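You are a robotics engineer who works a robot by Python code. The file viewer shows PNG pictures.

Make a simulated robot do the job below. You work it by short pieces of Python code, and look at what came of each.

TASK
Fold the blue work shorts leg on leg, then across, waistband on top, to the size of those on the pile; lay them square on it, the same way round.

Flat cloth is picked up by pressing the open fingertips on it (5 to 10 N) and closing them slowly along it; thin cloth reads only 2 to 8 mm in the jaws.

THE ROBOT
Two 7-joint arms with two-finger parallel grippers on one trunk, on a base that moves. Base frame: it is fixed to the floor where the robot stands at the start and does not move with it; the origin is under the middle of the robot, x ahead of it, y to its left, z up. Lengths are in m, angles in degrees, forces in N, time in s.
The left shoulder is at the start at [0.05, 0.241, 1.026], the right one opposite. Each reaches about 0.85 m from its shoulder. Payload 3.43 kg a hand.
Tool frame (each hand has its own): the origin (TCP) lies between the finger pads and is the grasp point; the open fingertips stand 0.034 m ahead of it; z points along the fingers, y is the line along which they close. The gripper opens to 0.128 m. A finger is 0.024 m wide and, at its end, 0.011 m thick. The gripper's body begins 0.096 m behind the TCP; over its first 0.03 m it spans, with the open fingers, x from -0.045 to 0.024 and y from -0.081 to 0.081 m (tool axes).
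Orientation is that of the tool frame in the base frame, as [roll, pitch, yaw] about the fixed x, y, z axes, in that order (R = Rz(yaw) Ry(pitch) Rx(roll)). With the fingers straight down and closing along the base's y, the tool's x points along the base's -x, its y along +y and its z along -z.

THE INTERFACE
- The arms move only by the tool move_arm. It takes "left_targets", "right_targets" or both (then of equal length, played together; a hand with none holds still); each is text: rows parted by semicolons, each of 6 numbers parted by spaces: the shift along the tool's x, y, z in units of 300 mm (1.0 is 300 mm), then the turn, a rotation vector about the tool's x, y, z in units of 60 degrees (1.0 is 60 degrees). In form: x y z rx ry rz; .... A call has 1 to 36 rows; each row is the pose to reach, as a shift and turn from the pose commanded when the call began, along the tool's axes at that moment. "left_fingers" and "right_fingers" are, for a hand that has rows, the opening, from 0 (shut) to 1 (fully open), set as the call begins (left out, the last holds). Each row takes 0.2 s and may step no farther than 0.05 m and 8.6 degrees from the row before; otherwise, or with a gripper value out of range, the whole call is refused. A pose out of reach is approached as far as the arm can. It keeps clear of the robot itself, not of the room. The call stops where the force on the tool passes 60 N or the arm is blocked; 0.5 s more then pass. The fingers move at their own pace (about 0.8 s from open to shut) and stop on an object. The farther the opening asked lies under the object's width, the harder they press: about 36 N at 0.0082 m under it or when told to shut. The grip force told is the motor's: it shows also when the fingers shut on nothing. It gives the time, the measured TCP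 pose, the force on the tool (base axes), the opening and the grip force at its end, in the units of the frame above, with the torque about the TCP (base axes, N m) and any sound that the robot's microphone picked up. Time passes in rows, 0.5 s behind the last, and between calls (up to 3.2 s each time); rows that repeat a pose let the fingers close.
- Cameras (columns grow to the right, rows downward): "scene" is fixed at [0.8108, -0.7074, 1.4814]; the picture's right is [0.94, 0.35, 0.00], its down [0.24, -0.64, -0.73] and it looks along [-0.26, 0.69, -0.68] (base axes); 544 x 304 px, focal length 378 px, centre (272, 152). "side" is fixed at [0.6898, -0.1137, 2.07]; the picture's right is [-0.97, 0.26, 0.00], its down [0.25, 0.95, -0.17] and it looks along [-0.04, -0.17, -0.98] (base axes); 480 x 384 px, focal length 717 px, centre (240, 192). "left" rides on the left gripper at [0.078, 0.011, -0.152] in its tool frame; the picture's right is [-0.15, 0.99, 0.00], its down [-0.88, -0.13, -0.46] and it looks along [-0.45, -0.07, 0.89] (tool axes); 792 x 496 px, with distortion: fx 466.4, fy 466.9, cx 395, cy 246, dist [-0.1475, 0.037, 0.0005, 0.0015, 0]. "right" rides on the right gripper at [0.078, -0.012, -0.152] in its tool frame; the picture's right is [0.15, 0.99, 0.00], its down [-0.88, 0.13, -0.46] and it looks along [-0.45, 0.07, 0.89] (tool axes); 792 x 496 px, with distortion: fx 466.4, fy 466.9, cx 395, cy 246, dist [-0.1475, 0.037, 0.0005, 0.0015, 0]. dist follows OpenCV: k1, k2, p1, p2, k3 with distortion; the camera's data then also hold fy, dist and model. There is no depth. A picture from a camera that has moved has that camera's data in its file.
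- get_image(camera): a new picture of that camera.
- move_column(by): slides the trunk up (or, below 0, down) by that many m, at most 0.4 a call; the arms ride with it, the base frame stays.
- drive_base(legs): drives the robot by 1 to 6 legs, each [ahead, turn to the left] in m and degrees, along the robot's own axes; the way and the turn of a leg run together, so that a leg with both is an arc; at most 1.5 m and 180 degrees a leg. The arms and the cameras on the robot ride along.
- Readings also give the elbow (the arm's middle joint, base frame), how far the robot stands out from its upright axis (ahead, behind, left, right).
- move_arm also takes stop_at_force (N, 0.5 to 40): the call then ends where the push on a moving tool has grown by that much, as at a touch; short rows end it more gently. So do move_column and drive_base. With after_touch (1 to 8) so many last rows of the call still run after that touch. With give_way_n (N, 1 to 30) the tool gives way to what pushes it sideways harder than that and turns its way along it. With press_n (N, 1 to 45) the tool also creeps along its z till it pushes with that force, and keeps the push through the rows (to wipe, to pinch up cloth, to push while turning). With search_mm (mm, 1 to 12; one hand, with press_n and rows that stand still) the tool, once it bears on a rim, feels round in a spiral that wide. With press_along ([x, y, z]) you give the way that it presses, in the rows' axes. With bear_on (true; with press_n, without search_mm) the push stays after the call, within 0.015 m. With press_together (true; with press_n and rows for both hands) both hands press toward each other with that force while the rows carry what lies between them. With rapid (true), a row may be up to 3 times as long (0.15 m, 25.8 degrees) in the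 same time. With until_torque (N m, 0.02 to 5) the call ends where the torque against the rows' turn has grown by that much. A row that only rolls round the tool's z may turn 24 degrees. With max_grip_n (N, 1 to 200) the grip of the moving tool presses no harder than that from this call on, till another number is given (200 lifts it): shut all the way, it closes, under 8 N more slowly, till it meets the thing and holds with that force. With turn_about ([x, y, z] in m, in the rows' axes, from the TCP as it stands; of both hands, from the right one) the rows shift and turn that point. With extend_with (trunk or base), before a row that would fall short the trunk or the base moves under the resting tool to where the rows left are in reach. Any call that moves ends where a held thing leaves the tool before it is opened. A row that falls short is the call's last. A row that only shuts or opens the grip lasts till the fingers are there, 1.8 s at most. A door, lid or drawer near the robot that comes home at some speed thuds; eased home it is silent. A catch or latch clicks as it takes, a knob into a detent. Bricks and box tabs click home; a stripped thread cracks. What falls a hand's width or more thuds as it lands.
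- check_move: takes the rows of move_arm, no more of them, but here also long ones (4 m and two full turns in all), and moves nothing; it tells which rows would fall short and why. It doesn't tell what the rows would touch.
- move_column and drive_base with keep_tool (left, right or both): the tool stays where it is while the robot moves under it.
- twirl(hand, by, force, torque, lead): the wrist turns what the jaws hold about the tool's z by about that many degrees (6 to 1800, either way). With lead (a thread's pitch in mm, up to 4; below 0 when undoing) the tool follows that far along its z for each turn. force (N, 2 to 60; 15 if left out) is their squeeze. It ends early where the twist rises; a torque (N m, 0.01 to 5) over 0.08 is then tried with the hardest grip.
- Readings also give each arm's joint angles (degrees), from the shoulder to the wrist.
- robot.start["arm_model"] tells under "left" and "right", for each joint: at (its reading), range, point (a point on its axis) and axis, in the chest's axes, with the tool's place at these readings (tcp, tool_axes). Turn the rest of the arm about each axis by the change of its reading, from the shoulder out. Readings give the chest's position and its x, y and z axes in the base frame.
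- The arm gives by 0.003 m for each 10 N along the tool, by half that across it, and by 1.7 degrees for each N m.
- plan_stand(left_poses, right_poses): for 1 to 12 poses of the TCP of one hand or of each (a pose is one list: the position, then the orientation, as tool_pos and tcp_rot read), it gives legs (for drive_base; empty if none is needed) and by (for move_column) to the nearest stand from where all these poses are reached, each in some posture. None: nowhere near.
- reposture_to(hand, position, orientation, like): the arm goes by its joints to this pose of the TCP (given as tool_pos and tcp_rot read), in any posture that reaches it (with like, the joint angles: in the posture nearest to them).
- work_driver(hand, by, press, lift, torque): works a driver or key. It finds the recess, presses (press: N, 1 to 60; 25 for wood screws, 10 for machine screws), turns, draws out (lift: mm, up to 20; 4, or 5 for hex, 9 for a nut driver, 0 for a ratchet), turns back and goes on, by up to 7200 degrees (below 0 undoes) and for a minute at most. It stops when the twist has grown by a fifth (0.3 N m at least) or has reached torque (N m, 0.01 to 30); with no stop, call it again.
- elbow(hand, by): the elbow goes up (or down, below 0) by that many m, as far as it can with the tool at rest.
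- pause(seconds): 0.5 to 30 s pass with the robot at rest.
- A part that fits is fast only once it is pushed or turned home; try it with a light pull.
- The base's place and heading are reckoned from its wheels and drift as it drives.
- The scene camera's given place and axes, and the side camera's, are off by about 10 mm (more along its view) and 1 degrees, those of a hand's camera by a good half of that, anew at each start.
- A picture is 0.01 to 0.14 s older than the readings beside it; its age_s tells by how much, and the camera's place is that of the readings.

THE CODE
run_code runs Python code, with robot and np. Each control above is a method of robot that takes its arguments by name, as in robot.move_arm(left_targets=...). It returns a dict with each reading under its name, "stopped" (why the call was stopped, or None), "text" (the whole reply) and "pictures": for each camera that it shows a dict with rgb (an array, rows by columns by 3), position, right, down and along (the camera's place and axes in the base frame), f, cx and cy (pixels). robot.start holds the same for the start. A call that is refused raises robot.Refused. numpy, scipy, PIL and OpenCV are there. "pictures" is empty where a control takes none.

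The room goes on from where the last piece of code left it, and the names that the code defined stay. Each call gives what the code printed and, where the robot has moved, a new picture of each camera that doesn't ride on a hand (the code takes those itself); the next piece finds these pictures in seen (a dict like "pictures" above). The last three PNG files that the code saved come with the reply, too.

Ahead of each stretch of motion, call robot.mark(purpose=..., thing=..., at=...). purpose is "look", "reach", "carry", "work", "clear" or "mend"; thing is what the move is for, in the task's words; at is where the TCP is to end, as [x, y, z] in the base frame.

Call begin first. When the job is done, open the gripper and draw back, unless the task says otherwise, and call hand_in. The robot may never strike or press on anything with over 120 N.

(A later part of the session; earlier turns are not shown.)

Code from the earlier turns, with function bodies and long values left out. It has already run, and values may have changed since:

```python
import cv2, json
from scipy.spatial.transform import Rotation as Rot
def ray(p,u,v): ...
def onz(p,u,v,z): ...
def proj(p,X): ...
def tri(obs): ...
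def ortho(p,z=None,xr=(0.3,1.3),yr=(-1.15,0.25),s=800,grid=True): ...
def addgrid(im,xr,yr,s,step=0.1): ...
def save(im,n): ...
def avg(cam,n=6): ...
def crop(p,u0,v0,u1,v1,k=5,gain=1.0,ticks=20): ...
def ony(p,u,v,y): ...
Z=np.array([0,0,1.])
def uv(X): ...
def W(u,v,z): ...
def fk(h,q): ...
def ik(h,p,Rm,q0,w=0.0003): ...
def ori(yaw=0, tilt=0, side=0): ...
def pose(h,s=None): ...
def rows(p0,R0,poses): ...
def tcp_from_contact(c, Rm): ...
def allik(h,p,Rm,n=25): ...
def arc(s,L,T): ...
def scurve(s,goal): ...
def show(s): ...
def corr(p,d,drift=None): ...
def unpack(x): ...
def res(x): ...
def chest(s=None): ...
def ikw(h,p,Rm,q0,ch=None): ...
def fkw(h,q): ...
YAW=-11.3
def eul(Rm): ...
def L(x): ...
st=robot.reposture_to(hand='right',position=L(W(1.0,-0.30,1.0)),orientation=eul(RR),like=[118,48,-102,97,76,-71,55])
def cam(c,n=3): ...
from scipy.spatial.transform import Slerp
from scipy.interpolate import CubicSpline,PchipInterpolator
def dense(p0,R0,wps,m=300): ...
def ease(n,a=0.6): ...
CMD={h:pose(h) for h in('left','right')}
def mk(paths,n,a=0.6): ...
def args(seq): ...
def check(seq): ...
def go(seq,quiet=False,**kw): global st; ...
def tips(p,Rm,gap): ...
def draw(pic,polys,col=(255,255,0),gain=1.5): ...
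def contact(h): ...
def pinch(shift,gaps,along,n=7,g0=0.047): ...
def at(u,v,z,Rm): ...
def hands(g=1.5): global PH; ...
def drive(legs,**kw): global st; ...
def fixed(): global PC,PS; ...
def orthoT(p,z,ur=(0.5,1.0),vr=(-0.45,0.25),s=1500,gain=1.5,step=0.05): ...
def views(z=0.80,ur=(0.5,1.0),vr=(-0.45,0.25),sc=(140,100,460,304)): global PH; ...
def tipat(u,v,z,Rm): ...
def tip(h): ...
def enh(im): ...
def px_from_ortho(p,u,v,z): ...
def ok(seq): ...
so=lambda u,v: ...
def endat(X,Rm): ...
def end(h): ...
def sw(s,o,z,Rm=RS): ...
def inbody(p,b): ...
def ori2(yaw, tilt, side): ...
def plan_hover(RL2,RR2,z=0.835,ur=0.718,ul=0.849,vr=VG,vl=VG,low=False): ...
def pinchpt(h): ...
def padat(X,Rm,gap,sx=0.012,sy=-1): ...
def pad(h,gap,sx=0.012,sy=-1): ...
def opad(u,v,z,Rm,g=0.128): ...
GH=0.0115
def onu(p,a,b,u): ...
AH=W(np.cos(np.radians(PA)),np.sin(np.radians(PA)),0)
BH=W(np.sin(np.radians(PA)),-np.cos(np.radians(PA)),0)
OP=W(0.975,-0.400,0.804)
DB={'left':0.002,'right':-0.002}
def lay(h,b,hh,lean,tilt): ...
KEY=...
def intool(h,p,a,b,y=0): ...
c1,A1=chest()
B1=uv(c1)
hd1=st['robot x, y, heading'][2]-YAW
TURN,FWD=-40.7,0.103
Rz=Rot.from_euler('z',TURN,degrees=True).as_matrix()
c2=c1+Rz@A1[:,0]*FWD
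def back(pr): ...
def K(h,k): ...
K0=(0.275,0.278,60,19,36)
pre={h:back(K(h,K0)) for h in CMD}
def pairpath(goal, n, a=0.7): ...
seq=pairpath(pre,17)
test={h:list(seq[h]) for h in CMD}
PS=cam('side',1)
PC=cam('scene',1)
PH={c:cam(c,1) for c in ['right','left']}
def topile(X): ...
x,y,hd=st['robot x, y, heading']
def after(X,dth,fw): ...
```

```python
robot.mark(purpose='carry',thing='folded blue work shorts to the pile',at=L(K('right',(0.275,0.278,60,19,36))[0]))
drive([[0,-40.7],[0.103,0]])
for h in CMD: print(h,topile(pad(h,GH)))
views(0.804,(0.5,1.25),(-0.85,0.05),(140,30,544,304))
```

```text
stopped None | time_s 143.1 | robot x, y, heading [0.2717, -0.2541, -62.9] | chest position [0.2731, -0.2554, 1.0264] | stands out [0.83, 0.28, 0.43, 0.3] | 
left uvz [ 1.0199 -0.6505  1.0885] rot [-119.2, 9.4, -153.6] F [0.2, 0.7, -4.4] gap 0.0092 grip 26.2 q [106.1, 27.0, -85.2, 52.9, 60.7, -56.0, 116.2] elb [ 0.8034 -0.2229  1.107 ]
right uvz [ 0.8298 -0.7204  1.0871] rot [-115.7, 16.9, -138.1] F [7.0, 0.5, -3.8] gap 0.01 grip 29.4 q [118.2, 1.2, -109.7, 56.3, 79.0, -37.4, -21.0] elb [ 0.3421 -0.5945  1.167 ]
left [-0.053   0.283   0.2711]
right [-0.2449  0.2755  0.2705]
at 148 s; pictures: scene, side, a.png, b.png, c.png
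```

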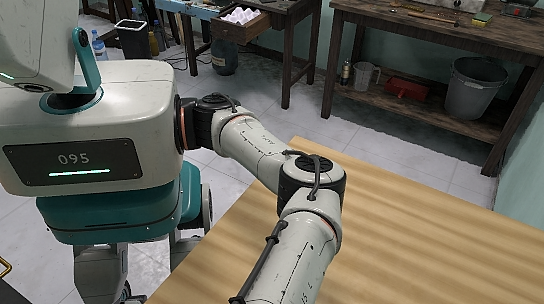

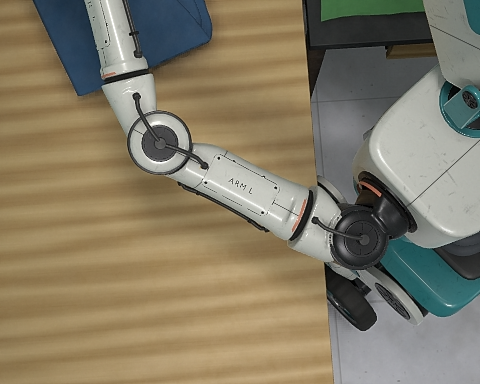

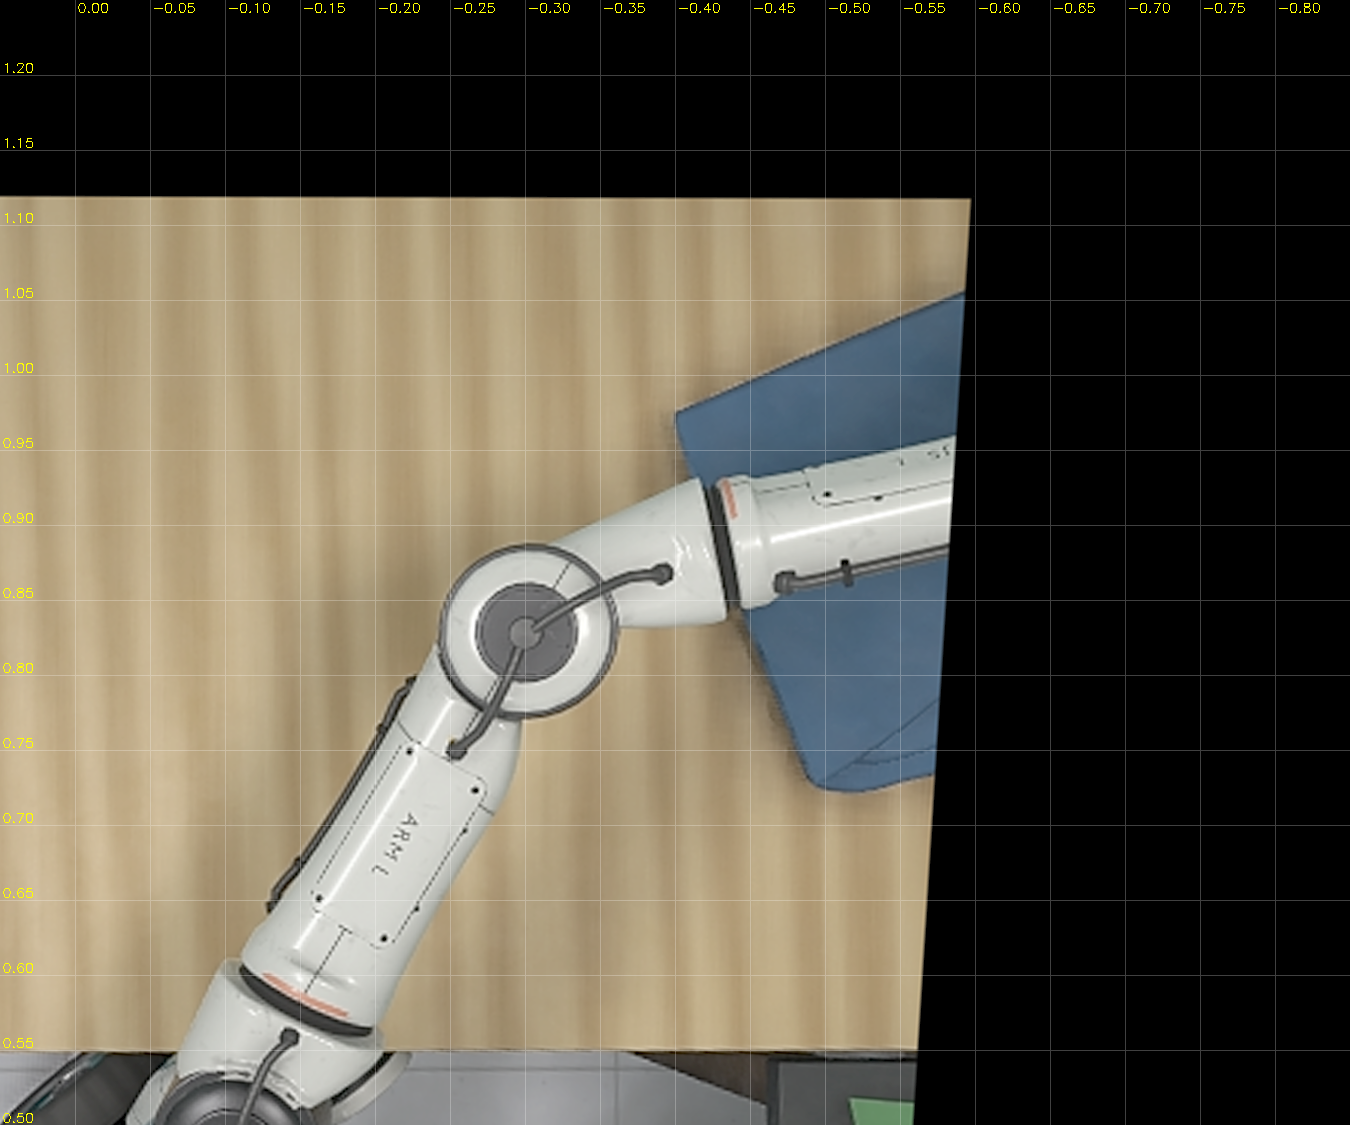

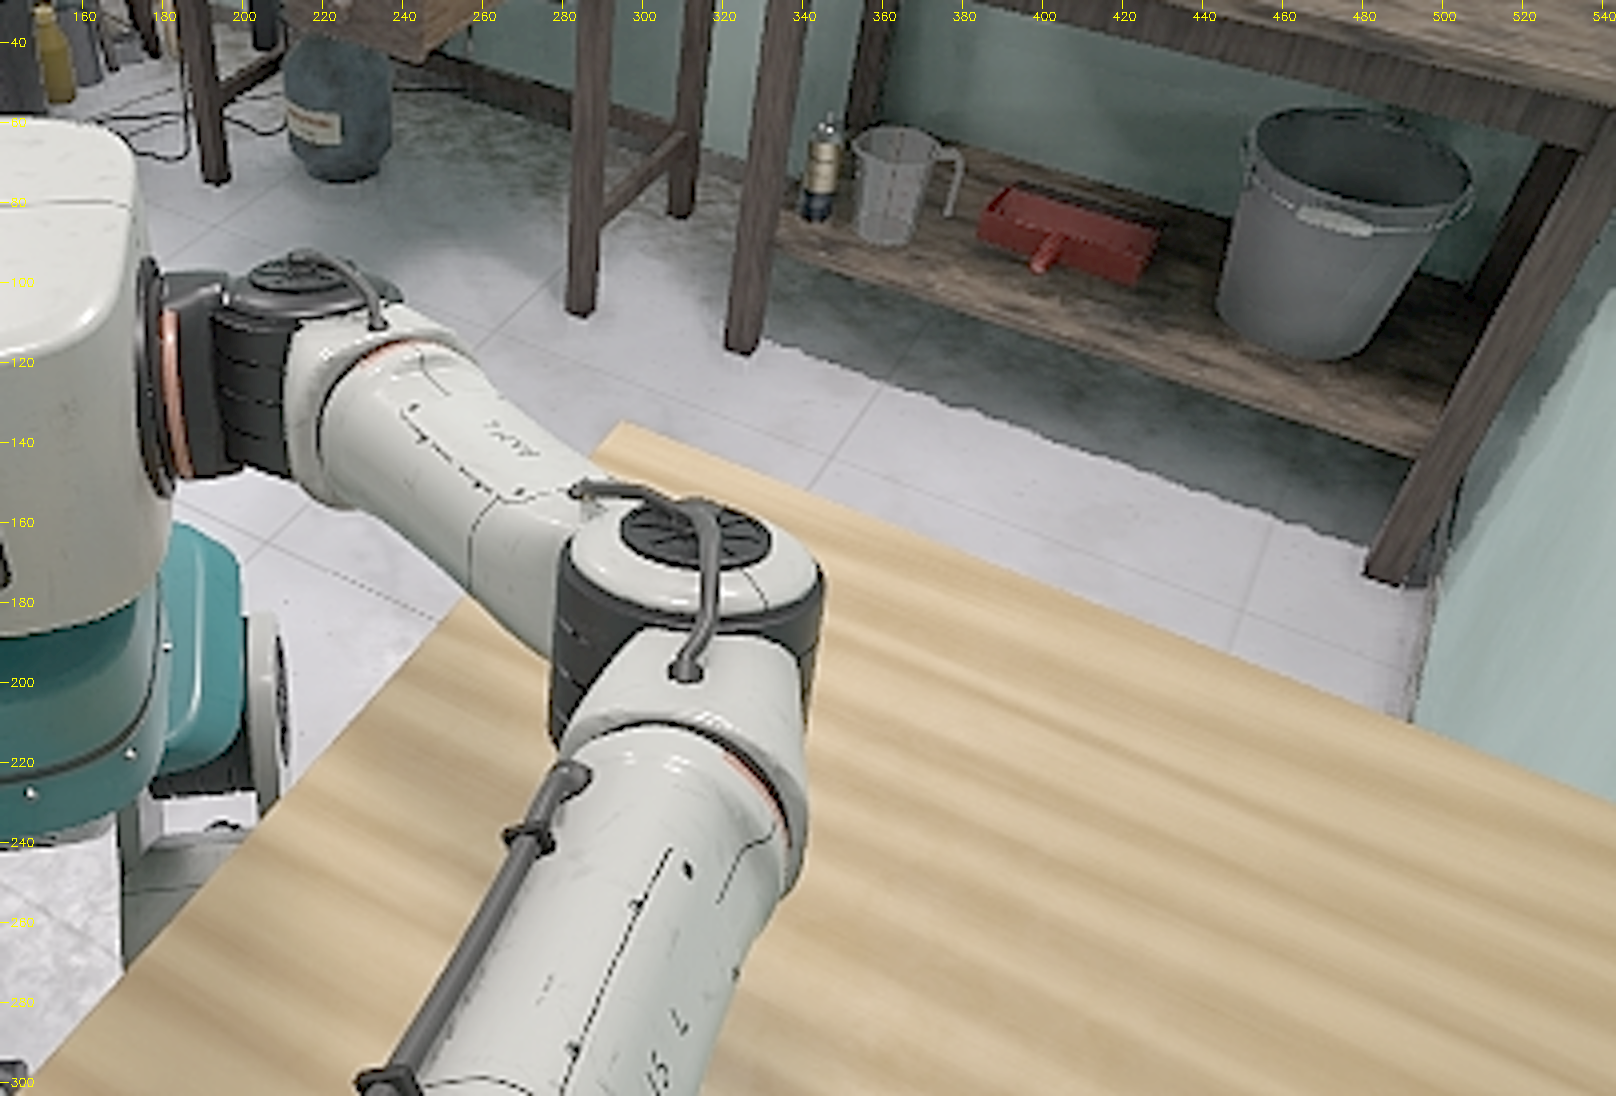

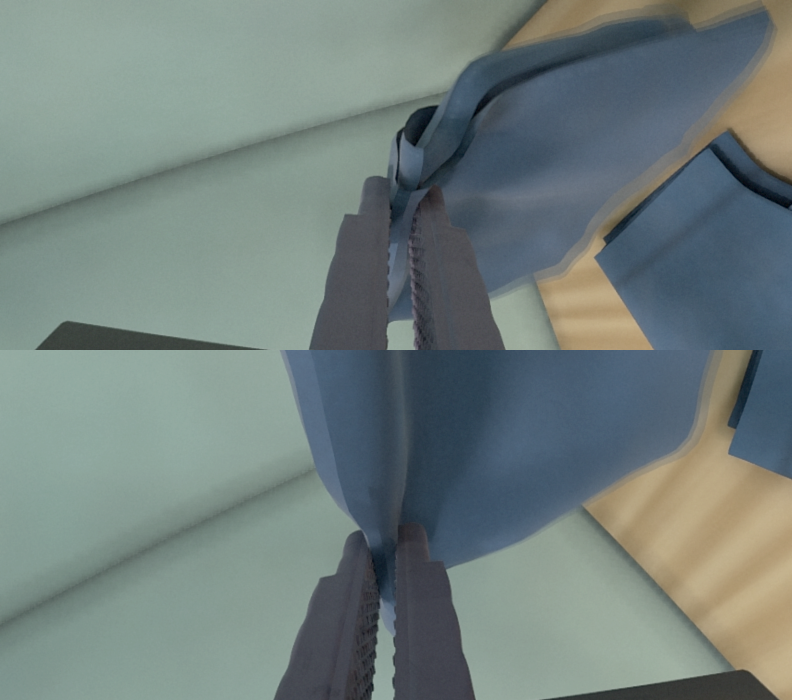

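```python
PH={c:cam(c) for c in ['right','left']}
def PP(a,b,h=0): return OP+AH*a+BH*b+h*Z
known={'wf':PP(0,0.257),'wn':W(0.9015,-0.705,0.804),'hem':W(0.767,-0.675,0.795),'nf':W(0.728,-0.496,0.80),'O':OP}
for c in PH:
    print(c,{k:np.round(proj(PH[c],np.array([v]))[0],1) for k,v in known.items()})
save(crop(PH['right'],440,0,792,496,3,1.5),'a.png')
save(crop(PH['left'],440,0,792,496,3,1.5),'b.png')
save(np.vstack([PH['right']['rgb'],PH['left']['rgb']]).astype(np.uint8),'c.png')
```

```text
right {'wf': array([600.3, 257.1]), 'wn': array([717.5, 152.1]), 'hem': array([998.9, 122.4]), 'nf': array([1960.1,  692.1]), 'O': array([746. , 484.8])}
left {'wf': array([741.3, 101.3]), 'wn': array([ 964. , -351.9]), 'hem': array([ 808330.6, -875058.3]), 'nf': array([-170086.3,   72899.5]), 'O': array([3849.8,  587.6])}
at 148 s; pictures: a.png, b.png, c.png
```

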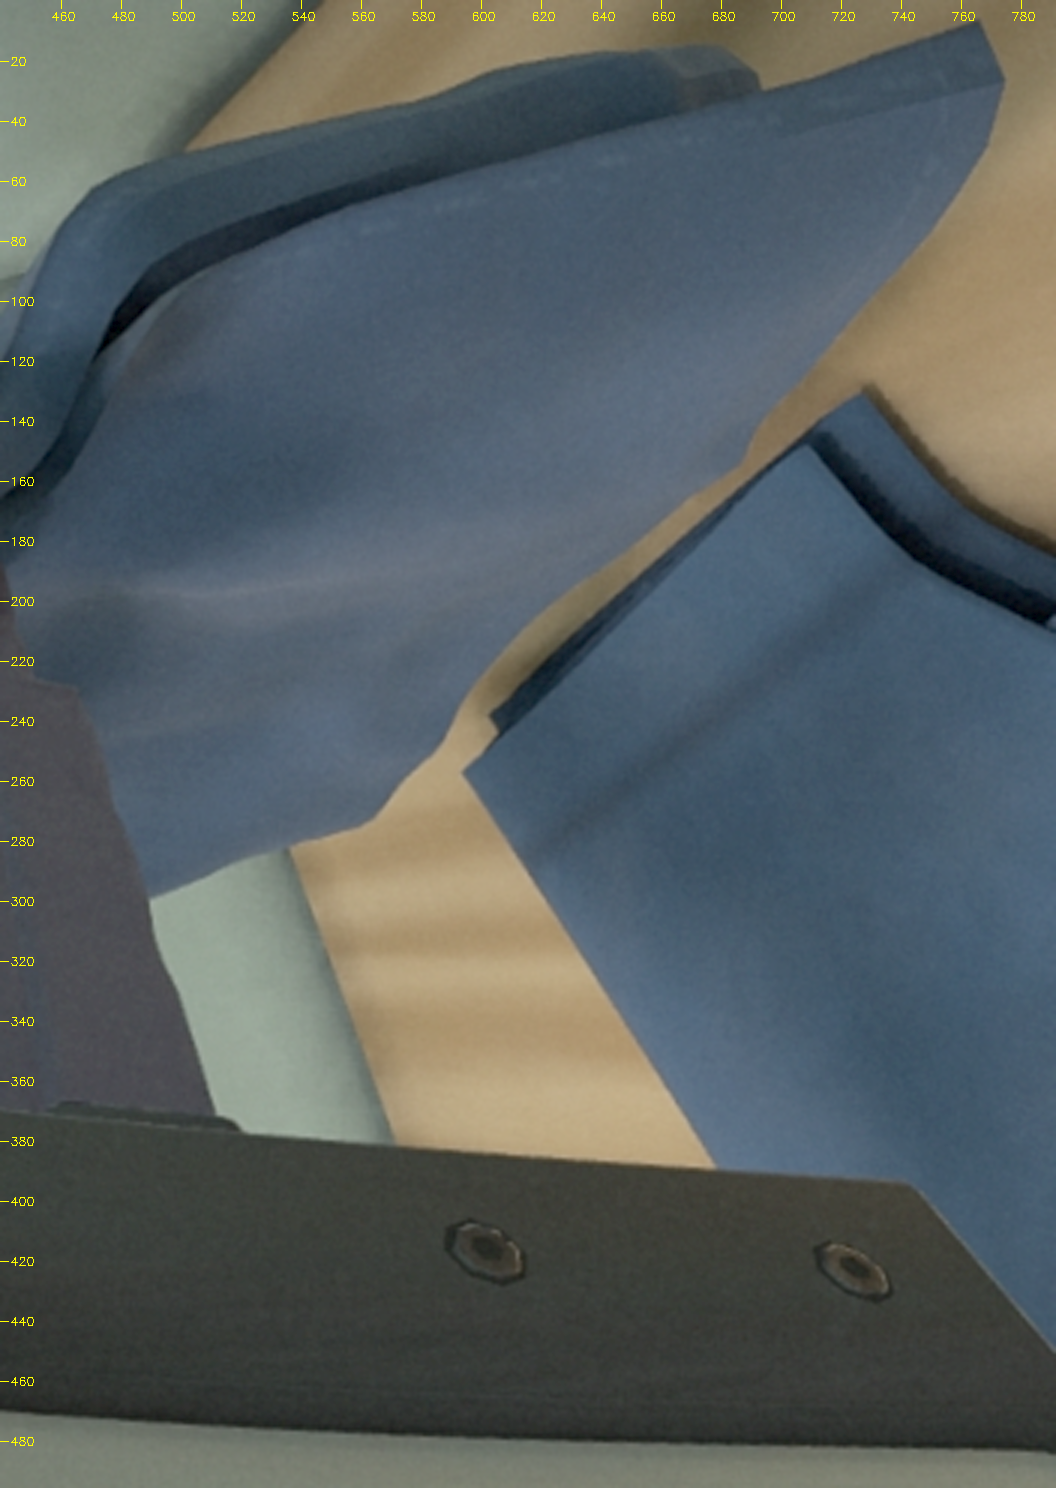

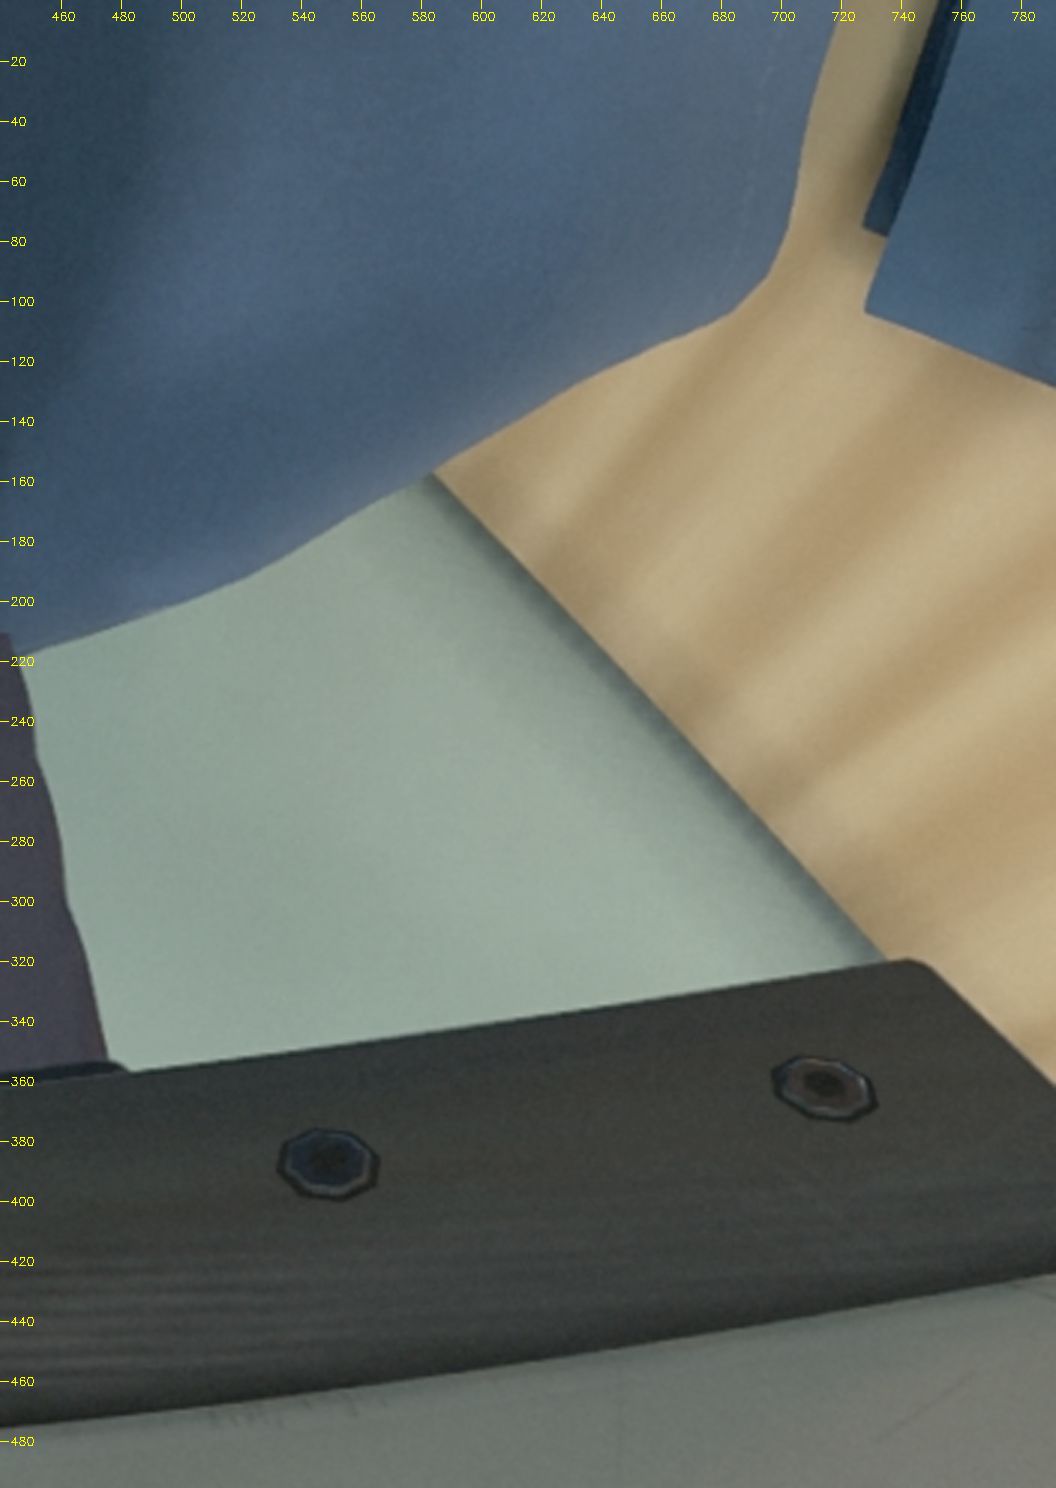

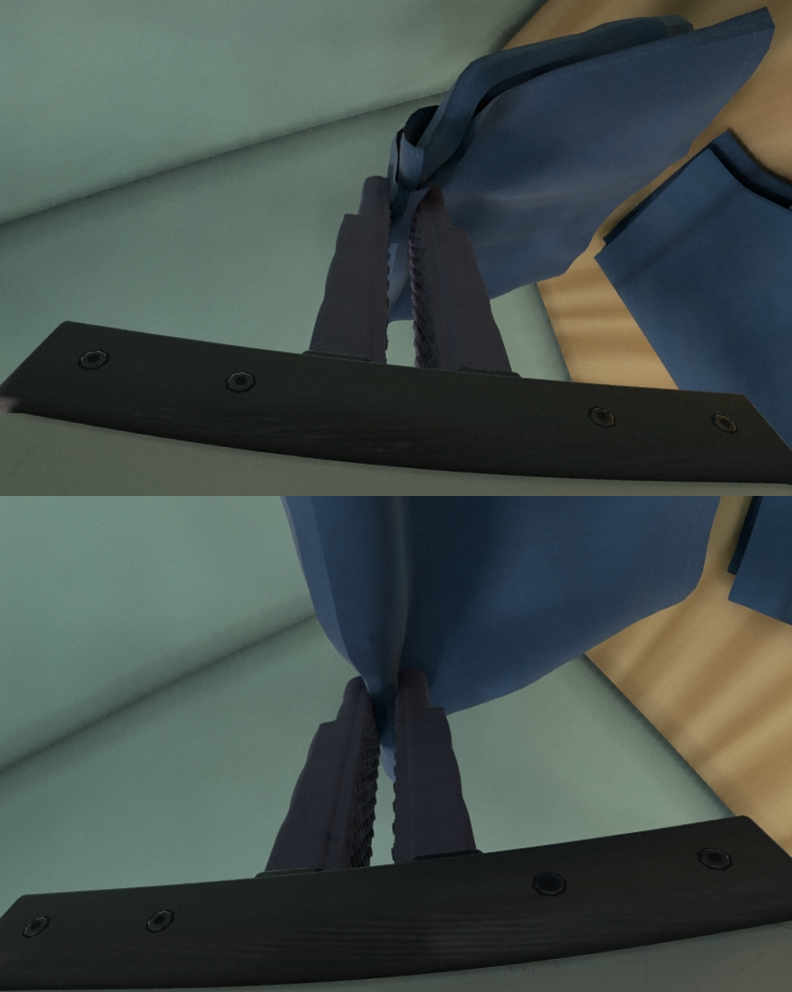

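```python
R_,L_=PH['right'],PH['left']
X,res=tri([(R_,593.3,257),(L_,727.5,103.5)]);print('wf tri',topile(X),res)
X,res=tri([(R_,602.5,238.5),(L_,727,75.5)]);print('wf lower tri',topile(X),res)
for nm,p,u_,v_ in [('wf R',R_,593.3,257),('wf L',L_,727.5,103.5),('wn R',R_,708.3,147.5),('far R',R_,679,390),('far L',L_,791,129),('wb L',L_,761,2)]:
    print(nm,topile(onz(p,u_,v_,0.804)))
print('wn known',topile(known['wn']))
# wall/table lines
for nm,p,u_,v_ in [('back R',R_,538,285),('back R',R_,571,380),('back L',L_,583,158),('back L',L_,734,319),('right R',R_,502,50),('right R',R_,547,1)]:
    print(nm,uv(onz(p,u_,v_,0.779)))
# hem far corner
X,res=tri([(R_,562,274),(L_,684,104)]);print('hem far',topile(X),res)
X,res=tri([(R_,587,246),(L_,696,92)]);print('hem far2',topile(X),res)
for h in CMD: print(h,topile(PH[h]['position']))
```

```text
wf tri [0.0006 0.2614 0.0079] [array([-1. , -0.6]), array([1.9, 0.1])]
wf lower tri [-0.0116  0.273  -0.0061] [array([-1.2, -0.7]), array([2.2, 0. ])]
wf R [0.0097 0.2622 0.    ]
wf L [0.0053 0.2656 0.    ]
wn R [-0.179   0.2626  0.    ]
far R [0.0101 0.1023 0.    ]
far L [0.0053 0.2204 0.    ]
wb L [-0.0658  0.2657  0.    ]
wn known [-0.1824  0.2553  0.    ]
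back R [ 1.2502 -0.6043  0.779 ]
back R [ 1.2522 -0.4548  0.779 ]
back L [ 1.252  -0.7212  0.779 ]
back L [ 1.2487 -0.5009  0.779 ]
right R [ 1.1319 -0.9071  0.779 ]
right R [ 1.0308 -0.9091  0.779 ]
hem far [-0.0263  0.2569  0.0745] [array([-4.8, -2.5]), array([ 9.2, -0.1])]
hem far2 [-0.004   0.2779  0.0136] [array([-5.2, -2.6]), array([ 9.2, -0.2])]
left [-0.1735  0.1411  0.3353]
right [-0.4075  0.1789  0.3343]
at 148 s; pictures: none, as the robot has not moved
```

```python
OP0=OP.copy(); OP=OP0+AH*0.005+BH*0.005
for h in CMD: print(h,topile(pad(h,GH)))
def laypath(keys,n,a=0.5,blend=0.35):
    # keys[0] is the nominal present state; the offset from it fades out
    keys=np.array(keys,float);d=np.maximum(np.hypot(*np.diff(keys[:,:2],axis=0).T),np.abs(np.diff(keys[:,2]))*0.003)
    t=np.r_[0,np.cumsum(d)];t/=t[-1];f=PchipInterpolator(t,keys,axis=0);out={}
    for h in CMD:
        p0,R0=K(h,keys[0]);dp=CMD[h][0]-p0;dr=Rot.from_matrix(CMD[h][1]@R0.T).as_rotvec();out[h]=[]
        for s in ease(n,a):
            w=max(0,1-s/blend);w=3*w*w-2*w**3
            p,Rm=K(h,f(s));out[h].append((p+w*dp,Rot.from_rotvec(w*dr).as_matrix()@Rm))
    return out
KA=[(0.275,0.271,60,19,36),(0.322,0.25,65,20,38),(0.332,0.215,66,20,38),(0.29,0.176,60,19,37),(0.235,0.15,52,17,34),(0.185,0.132,46,15,32)]
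KB=[KA[-1],(0.14,0.105,41,14,30),(0.092,0.068,35,12,27),(0.055,0.036,31,10,24),(0.034,0.018,30,10,24)]
sA=laypath(KA,14);print(ok(sA))
sAB=laypath(KA+KB[1:],24,blend=0.2);print(ok(sAB))
for h in sA:
    print(h,[tuple(topile(p+Rm@np.array([0.012,-GH/2,0.034]))) for p,Rm in sA[h]])
```

```text
left [-0.058   0.278   0.2711]
right [-0.2499  0.2705  0.2705]
True
True
left [(np.float64(-0.0573), np.float64(0.2917), np.float64(0.2691)), (np.float64(-0.0547), np.float64(0.3069), np.float64(0.2639)), (np.float64(-0.0501), np.float64(0.3203), np.float64(0.2549)), (np.float64(-0.0449), np.float64(0.3287), np.float64(0.2409)), (np.float64(-0.0413), np.float64(0.3339), np.float64(0.2183)), (np.float64(-0.041), np.float64(0.3269), np.float64(0.2006)), (np.float64(-0.041), np.float64(0.3063), np.float64(0.185)), (np.float64(-0.041), np.float64(0.2858), np.float64(0.1722)), (np.float64(-0.041), np.float64(0.2658), np.float64(0.1621)), (np.float64(-0.041), np.float64(0.2459), np.float64(0.1536)), (np.float64(-0.041), np.float64(0.2277), np.float64(0.1463)), (np.float64(-0.041), np.float64(0.2114), np.float64(0.1402)), (np.float64(-0.041), np.float64(0.1976), np.float64(0.1354)), (np.float64(-0.041), np.float64(0.187), np.float64(0.132))]
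right [(np.float64(-0.2493), np.float64(0.2843), np.float64(0.2685)), (np.float64(-0.247), np.float64(0.3001), np.float64(0.2633)), (np.float64(-0.243), np.float64(0.3144), np.float64(0.2546)), (np.float64(-0.2384), np.float64(0.3239), np.float64(0.2407)), (np.float64(-0.2352), np.float64(0.3298), np.float64(0.2183)), (np.float64(-0.235), np.float64(0.3229), np.float64(0.2006)), (np.float64(-0.235), np.float64(0.3023), np.float64(0.185)), (np.float64(-0.235), np.float64(0.2818), np.float64(0.1722)), (np.float64(-0.235), np.float64(0.2618), np.float64(0.1621)), (np.float64(-0.235), np.float64(0.2419), np.float64(0.1536)), (np.float64(-0.235), np.float64(0.2237), np.float64(0.1463)), (np.float64(-0.235), np.float64(0.2074), np.float64(0.1402)), (np.float64(-0.235), np.float64(0.1936), np.float64(0.1354)), (np.float64(-0.235), np.float64(0.183), np.float64(0.132))]
at 148 s; pictures: scene, side
```

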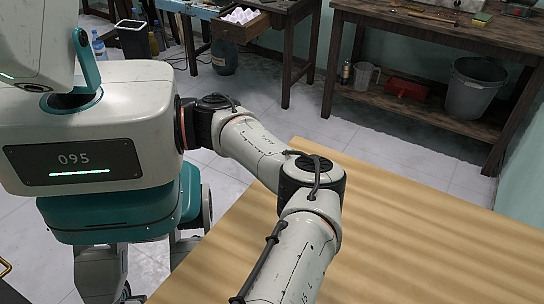

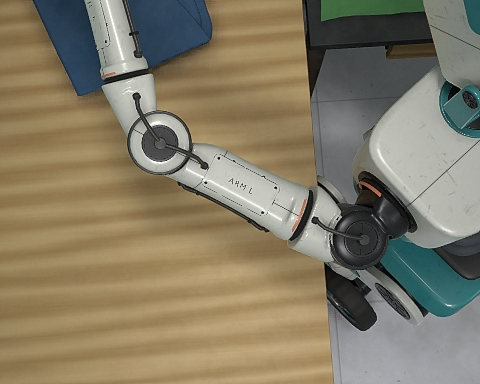

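```python
robot.mark(purpose='carry',thing='folded blue work shorts onto the pile',at=L(K('right',KB[-1])[0]))
go(sA)
for h in CMD: print(h,topile(pad(h,GH)))
fixed();PH={c:cam(c) for c in ['right','left']}
save(orthoT(PS,0.804,(0.55,1.15),(-0.65,-0.15)),'a.png')
save(cv2.resize(draw(PH['right'],[])[:400],None,fx=2,fy=2,interpolation=cv2.INTER_CUBIC),'b.png')
save(cv2.resize(draw(PH['left'],[])[:400],None,fx=2,fy=2,interpolation=cv2.INTER_CUBIC),'c.png')
```

```text
stopped None | time_s 151.5 | robot x, y, heading [0.2719, -0.2546, -62.9] | chest position [0.2731, -0.2557, 1.0263] | stands out [0.75, 0.28, 0.51, 0.3] | 
left uvz [ 1.005  -0.5646  0.9563] rot [-133.0, 10.2, -158.7] F [1.3, -2.0, -1.7] gap 0.009 grip 26.4 q [98.9, 44.4, -87.8, 77.2, 64.2, -61.6, 118.2] elb [ 0.8411 -0.1419  1.063 ]
right uvz [ 0.8147 -0.6365  0.9559] rot [-129.1, 21.7, -145.1] F [5.4, -0.1, -2.8] gap 0.01 grip 29.6 q [113.2, 0.5, -110.7, 72.6, 69.6, -44.4, 3.4] elb [ 0.3517 -0.6017  1.142 ]
["left joints allow a turn about the tool's z of: [290.0, -60.0]", "right joints allow a turn about the tool's z of: [210.0, -180.0]"]
left [-0.0418  0.1887  0.1315]
right [-0.2343  0.1836  0.1317]
at 152 s; pictures: scene, side, a.png, b.png, c.png
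```

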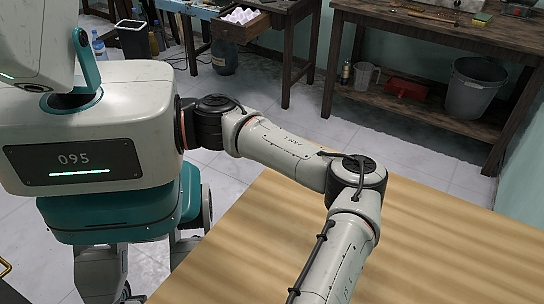

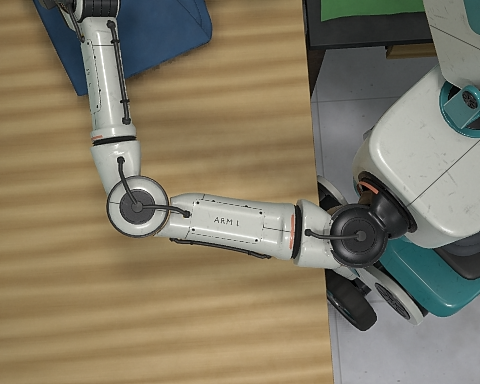

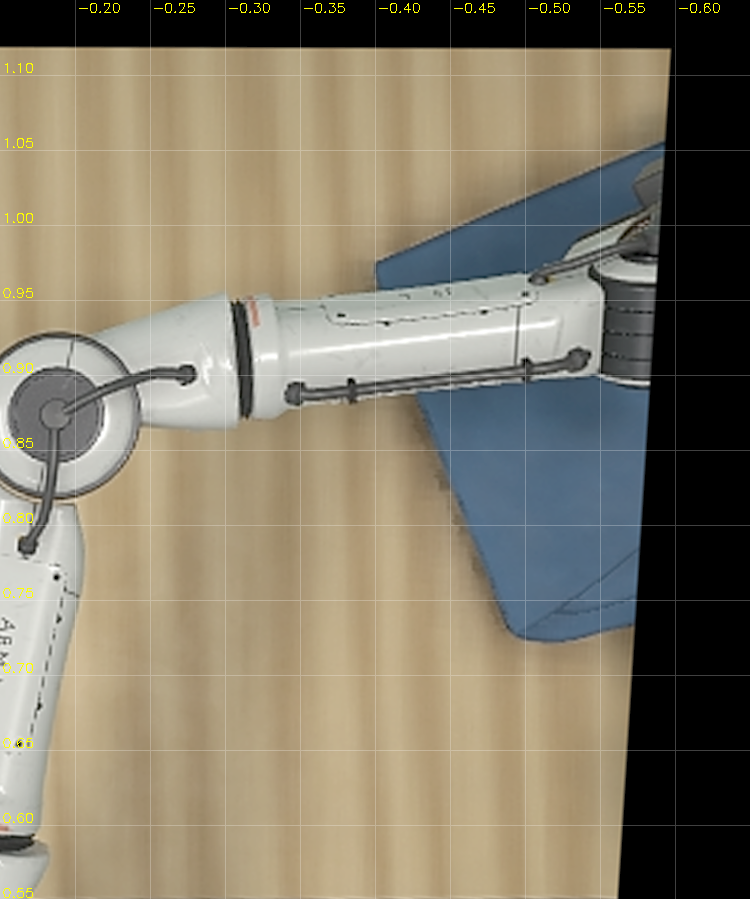

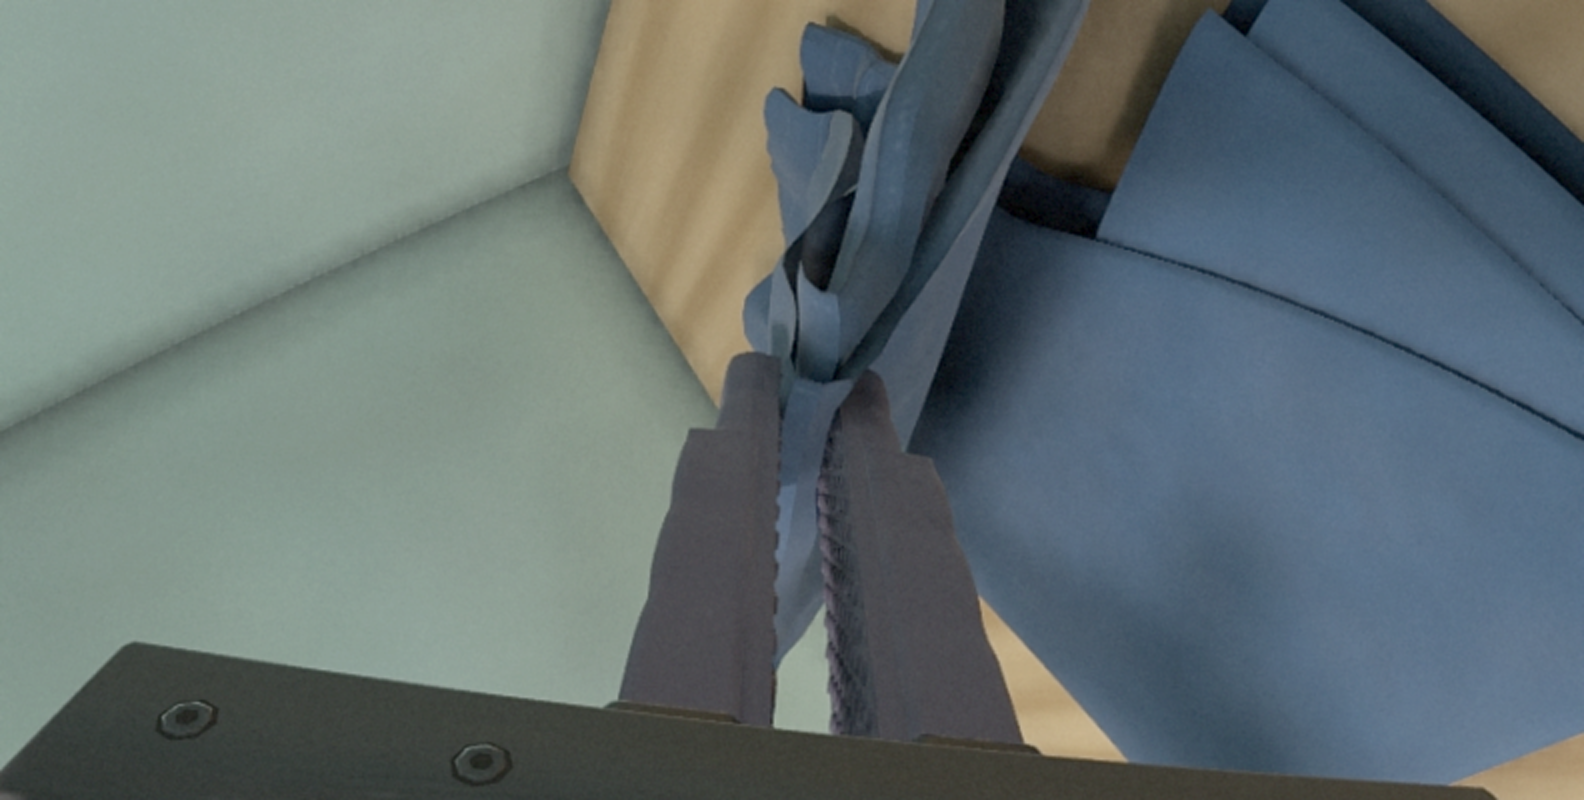

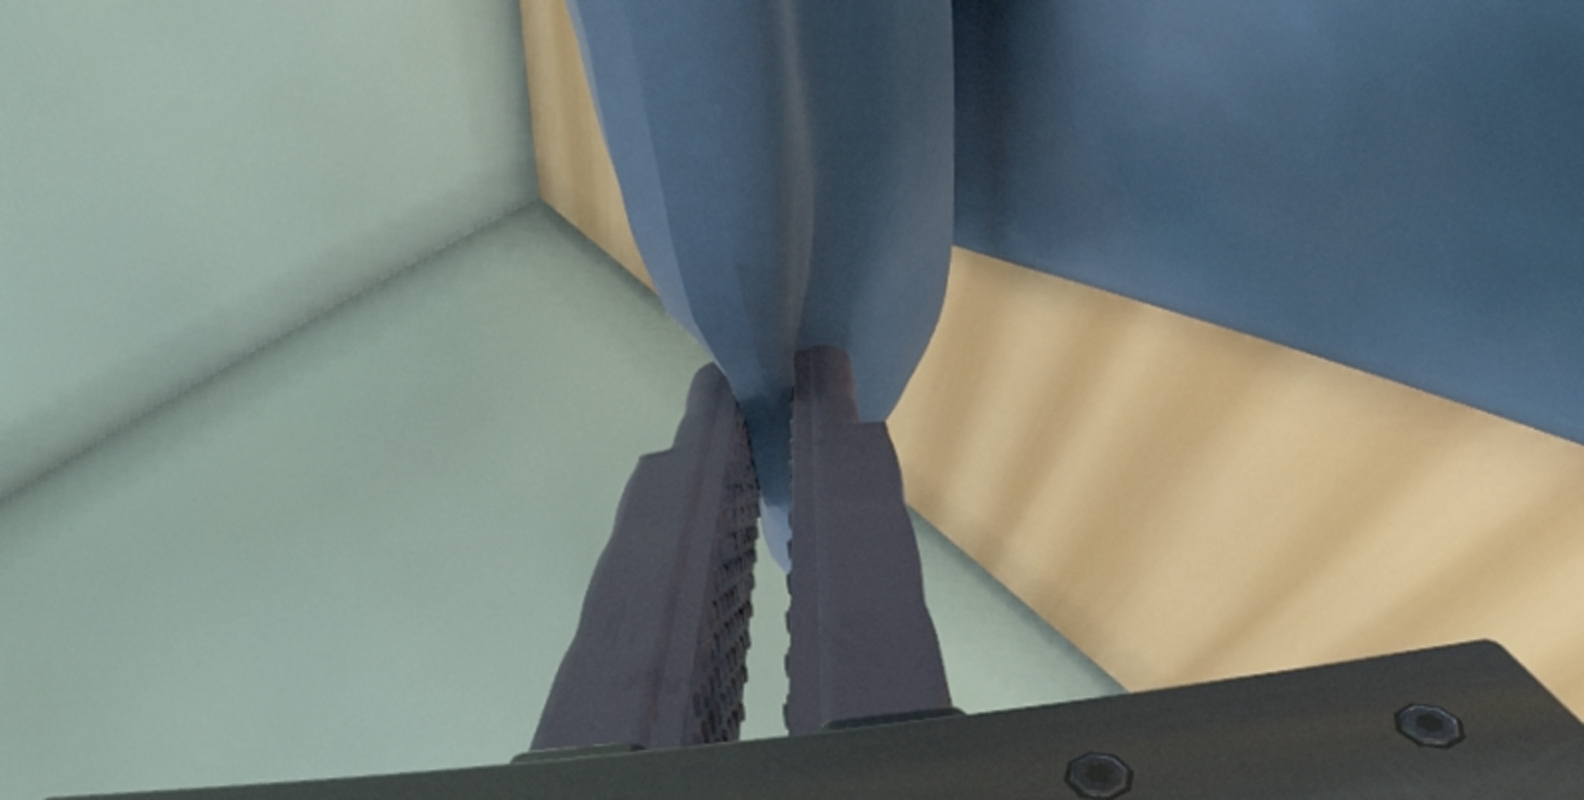

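```python
R_,L_=PH['right'],PH['left']
for nm,p,u_,v_,z in [('wb low',R_,404,12,0.785),('wb up',R_,388,45,0.80),('wb up',R_,388,45,0.82),('wb far?',R_,373,155,0.785),('pile hem',R_,605,5,0.80),('pile hem2',R_,549,119,0.80),('pile far',R_,490,298,0.808),('pile far',R_,565,381,0.808),('pile far L',L_,477,123,0.808),('pile far L',L_,790,221,0.808),('corner',R_,285,84,0.779),('corner',L_,271,99,0.779)]:
    print(nm,topile(onz(p,u_,v_,z)))
save(crop(R_,330,0,630,260,5,1.9),'a.png')
```

```text
wb low [-0.1793  0.3432 -0.019 ]
wb up [-0.1547  0.3407 -0.004 ]
wb up [-0.1756  0.3193  0.016 ]
wb far? [ 0.0093  0.359  -0.019 ]
pile hem [-0.2787  0.1884 -0.004 ]
pile hem2 [-0.1999  0.187  -0.004 ]
pile far [-0.0037  0.1509  0.004 ]
pile far [-0.0016  0.0507  0.004 ]
pile far L [-0.0016  0.2355  0.004 ]
pile far L [-0.0024  0.0497  0.004 ]
corner [ 0.0565  0.5635 -0.025 ]
corner [ 0.0609  0.5709 -0.025 ]
at 152 s; pictures: a.png
```

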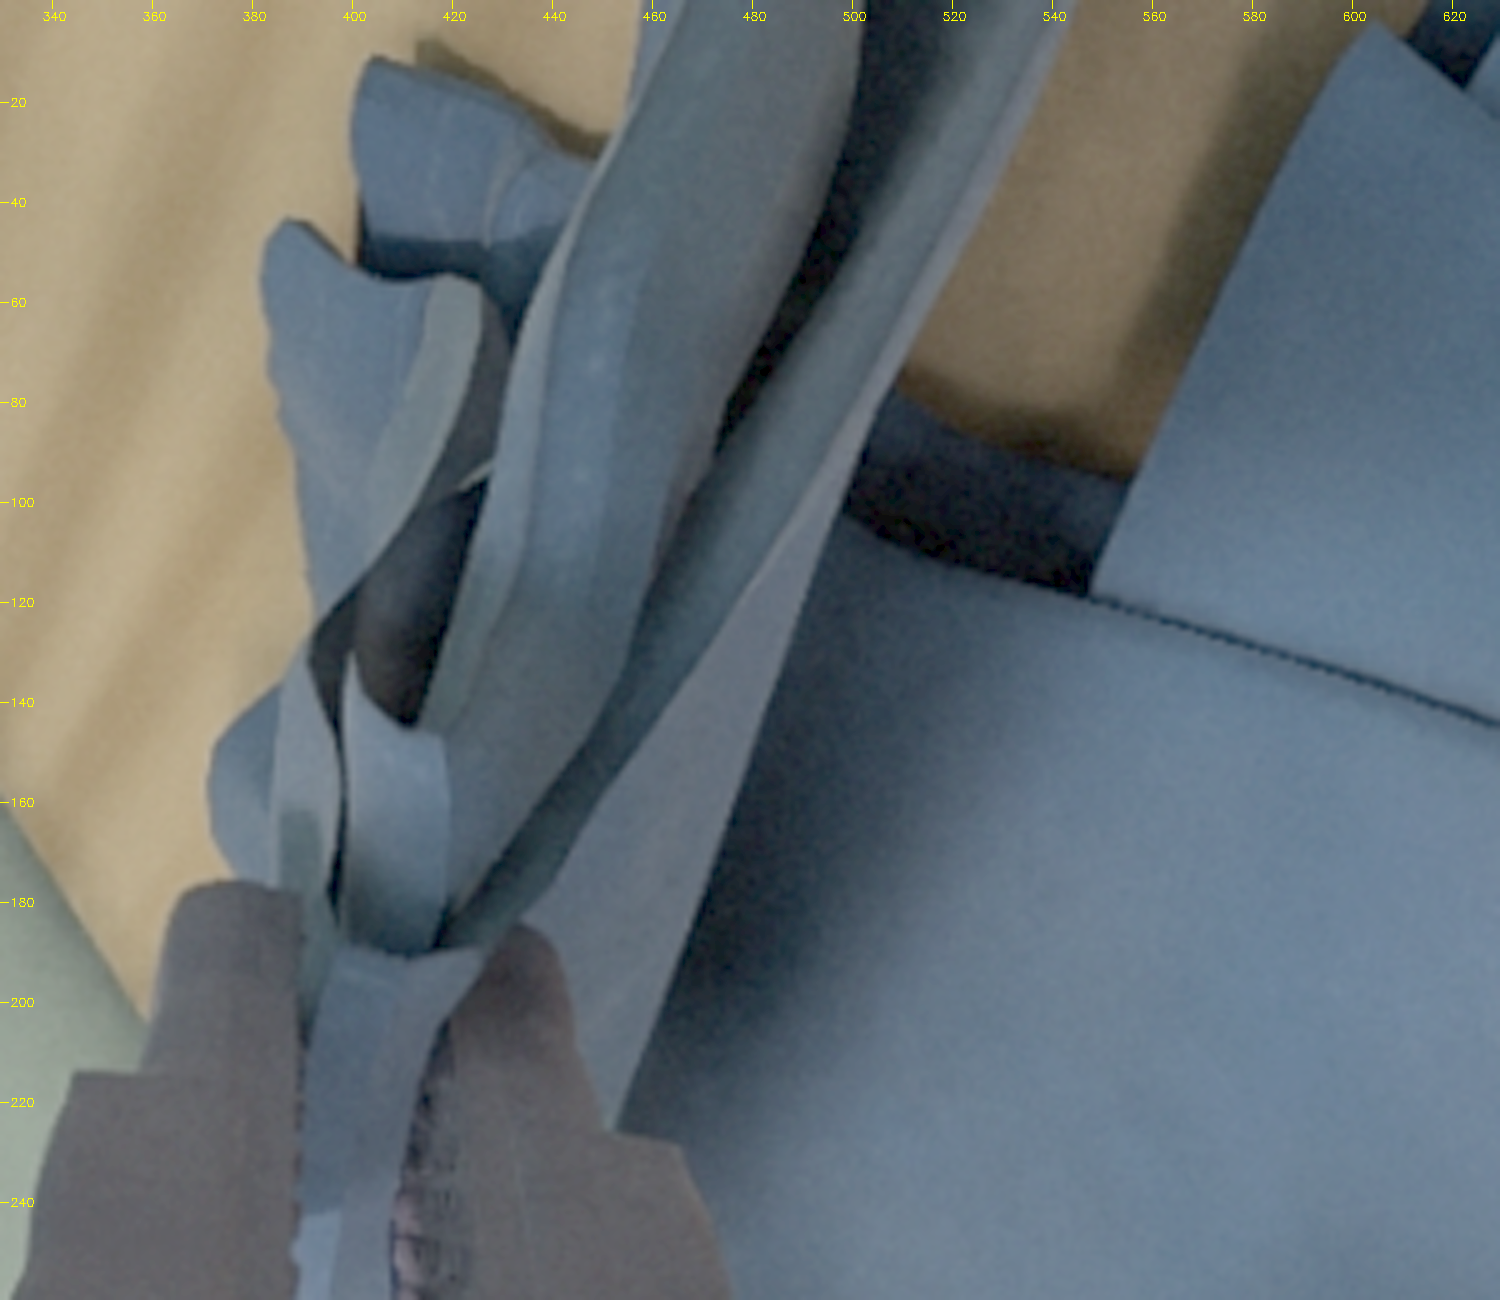

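```python
KB=[KA[-1],(0.14,0.105,41,14,30),(0.092,0.068,35,12,27),(0.056,0.037,31,10,24),(0.034,0.018,30,10,24)]
sB=laypath(KB,14)
if ok(sB):
    go(sB)
    for h in CMD: print(h,topile(pad(h,GH)))
    fixed();PH={c:cam(c) for c in ['right','left']}
    save(orthoT(PS,0.815,(0.55,1.15),(-0.65,-0.15),2000),'a.png')
    save(cv2.resize(draw(PH['right'],[])[:400],None,fx=2,fy=2,interpolation=cv2.INTER_CUBIC),'b.png')
    save(cv2.resize(draw(PH['left'],[])[:400],None,fx=2,fy=2,interpolation=cv2.INTER_CUBIC),'c.png')
```

```text
stopped None | time_s 154.9 | robot x, y, heading [0.2719, -0.2546, -62.9] | chest position [0.2729, -0.2556, 1.0274] | stands out [0.61, 0.28, 0.57, 0.3] | 
left uvz [ 0.9543 -0.4298  0.851 ] rot [-148.8, 8.4, -164.1] F [0.0, -2.1, -1.3] gap 0.0094 grip 27.6 q [94.1, 64.5, -91.0, 101.4, 70.9, -67.7, 117.1] elb [ 0.8443 -0.0353  1.038 ]
right uvz [ 0.7645 -0.5009  0.8504] rot [-146.9, 20.5, -156.3] F [5.1, -1.2, 0.4] gap 0.01 grip 30.1 q [110.7, -7.3, -110.3, 85.2, 73.6, -56.1, 23.0] elb [ 0.3853 -0.5757  1.129 ]
["left joints allow a turn about the tool's z of: [290.0, -50.0]", "right joints allow a turn about the tool's z of: [180.0, -190.0]"]
left [-0.0413  0.0381  0.0194]
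right [-0.235   0.033   0.0185]
at 158 s; pictures: scene, side, a.png, b.png, c.png
```

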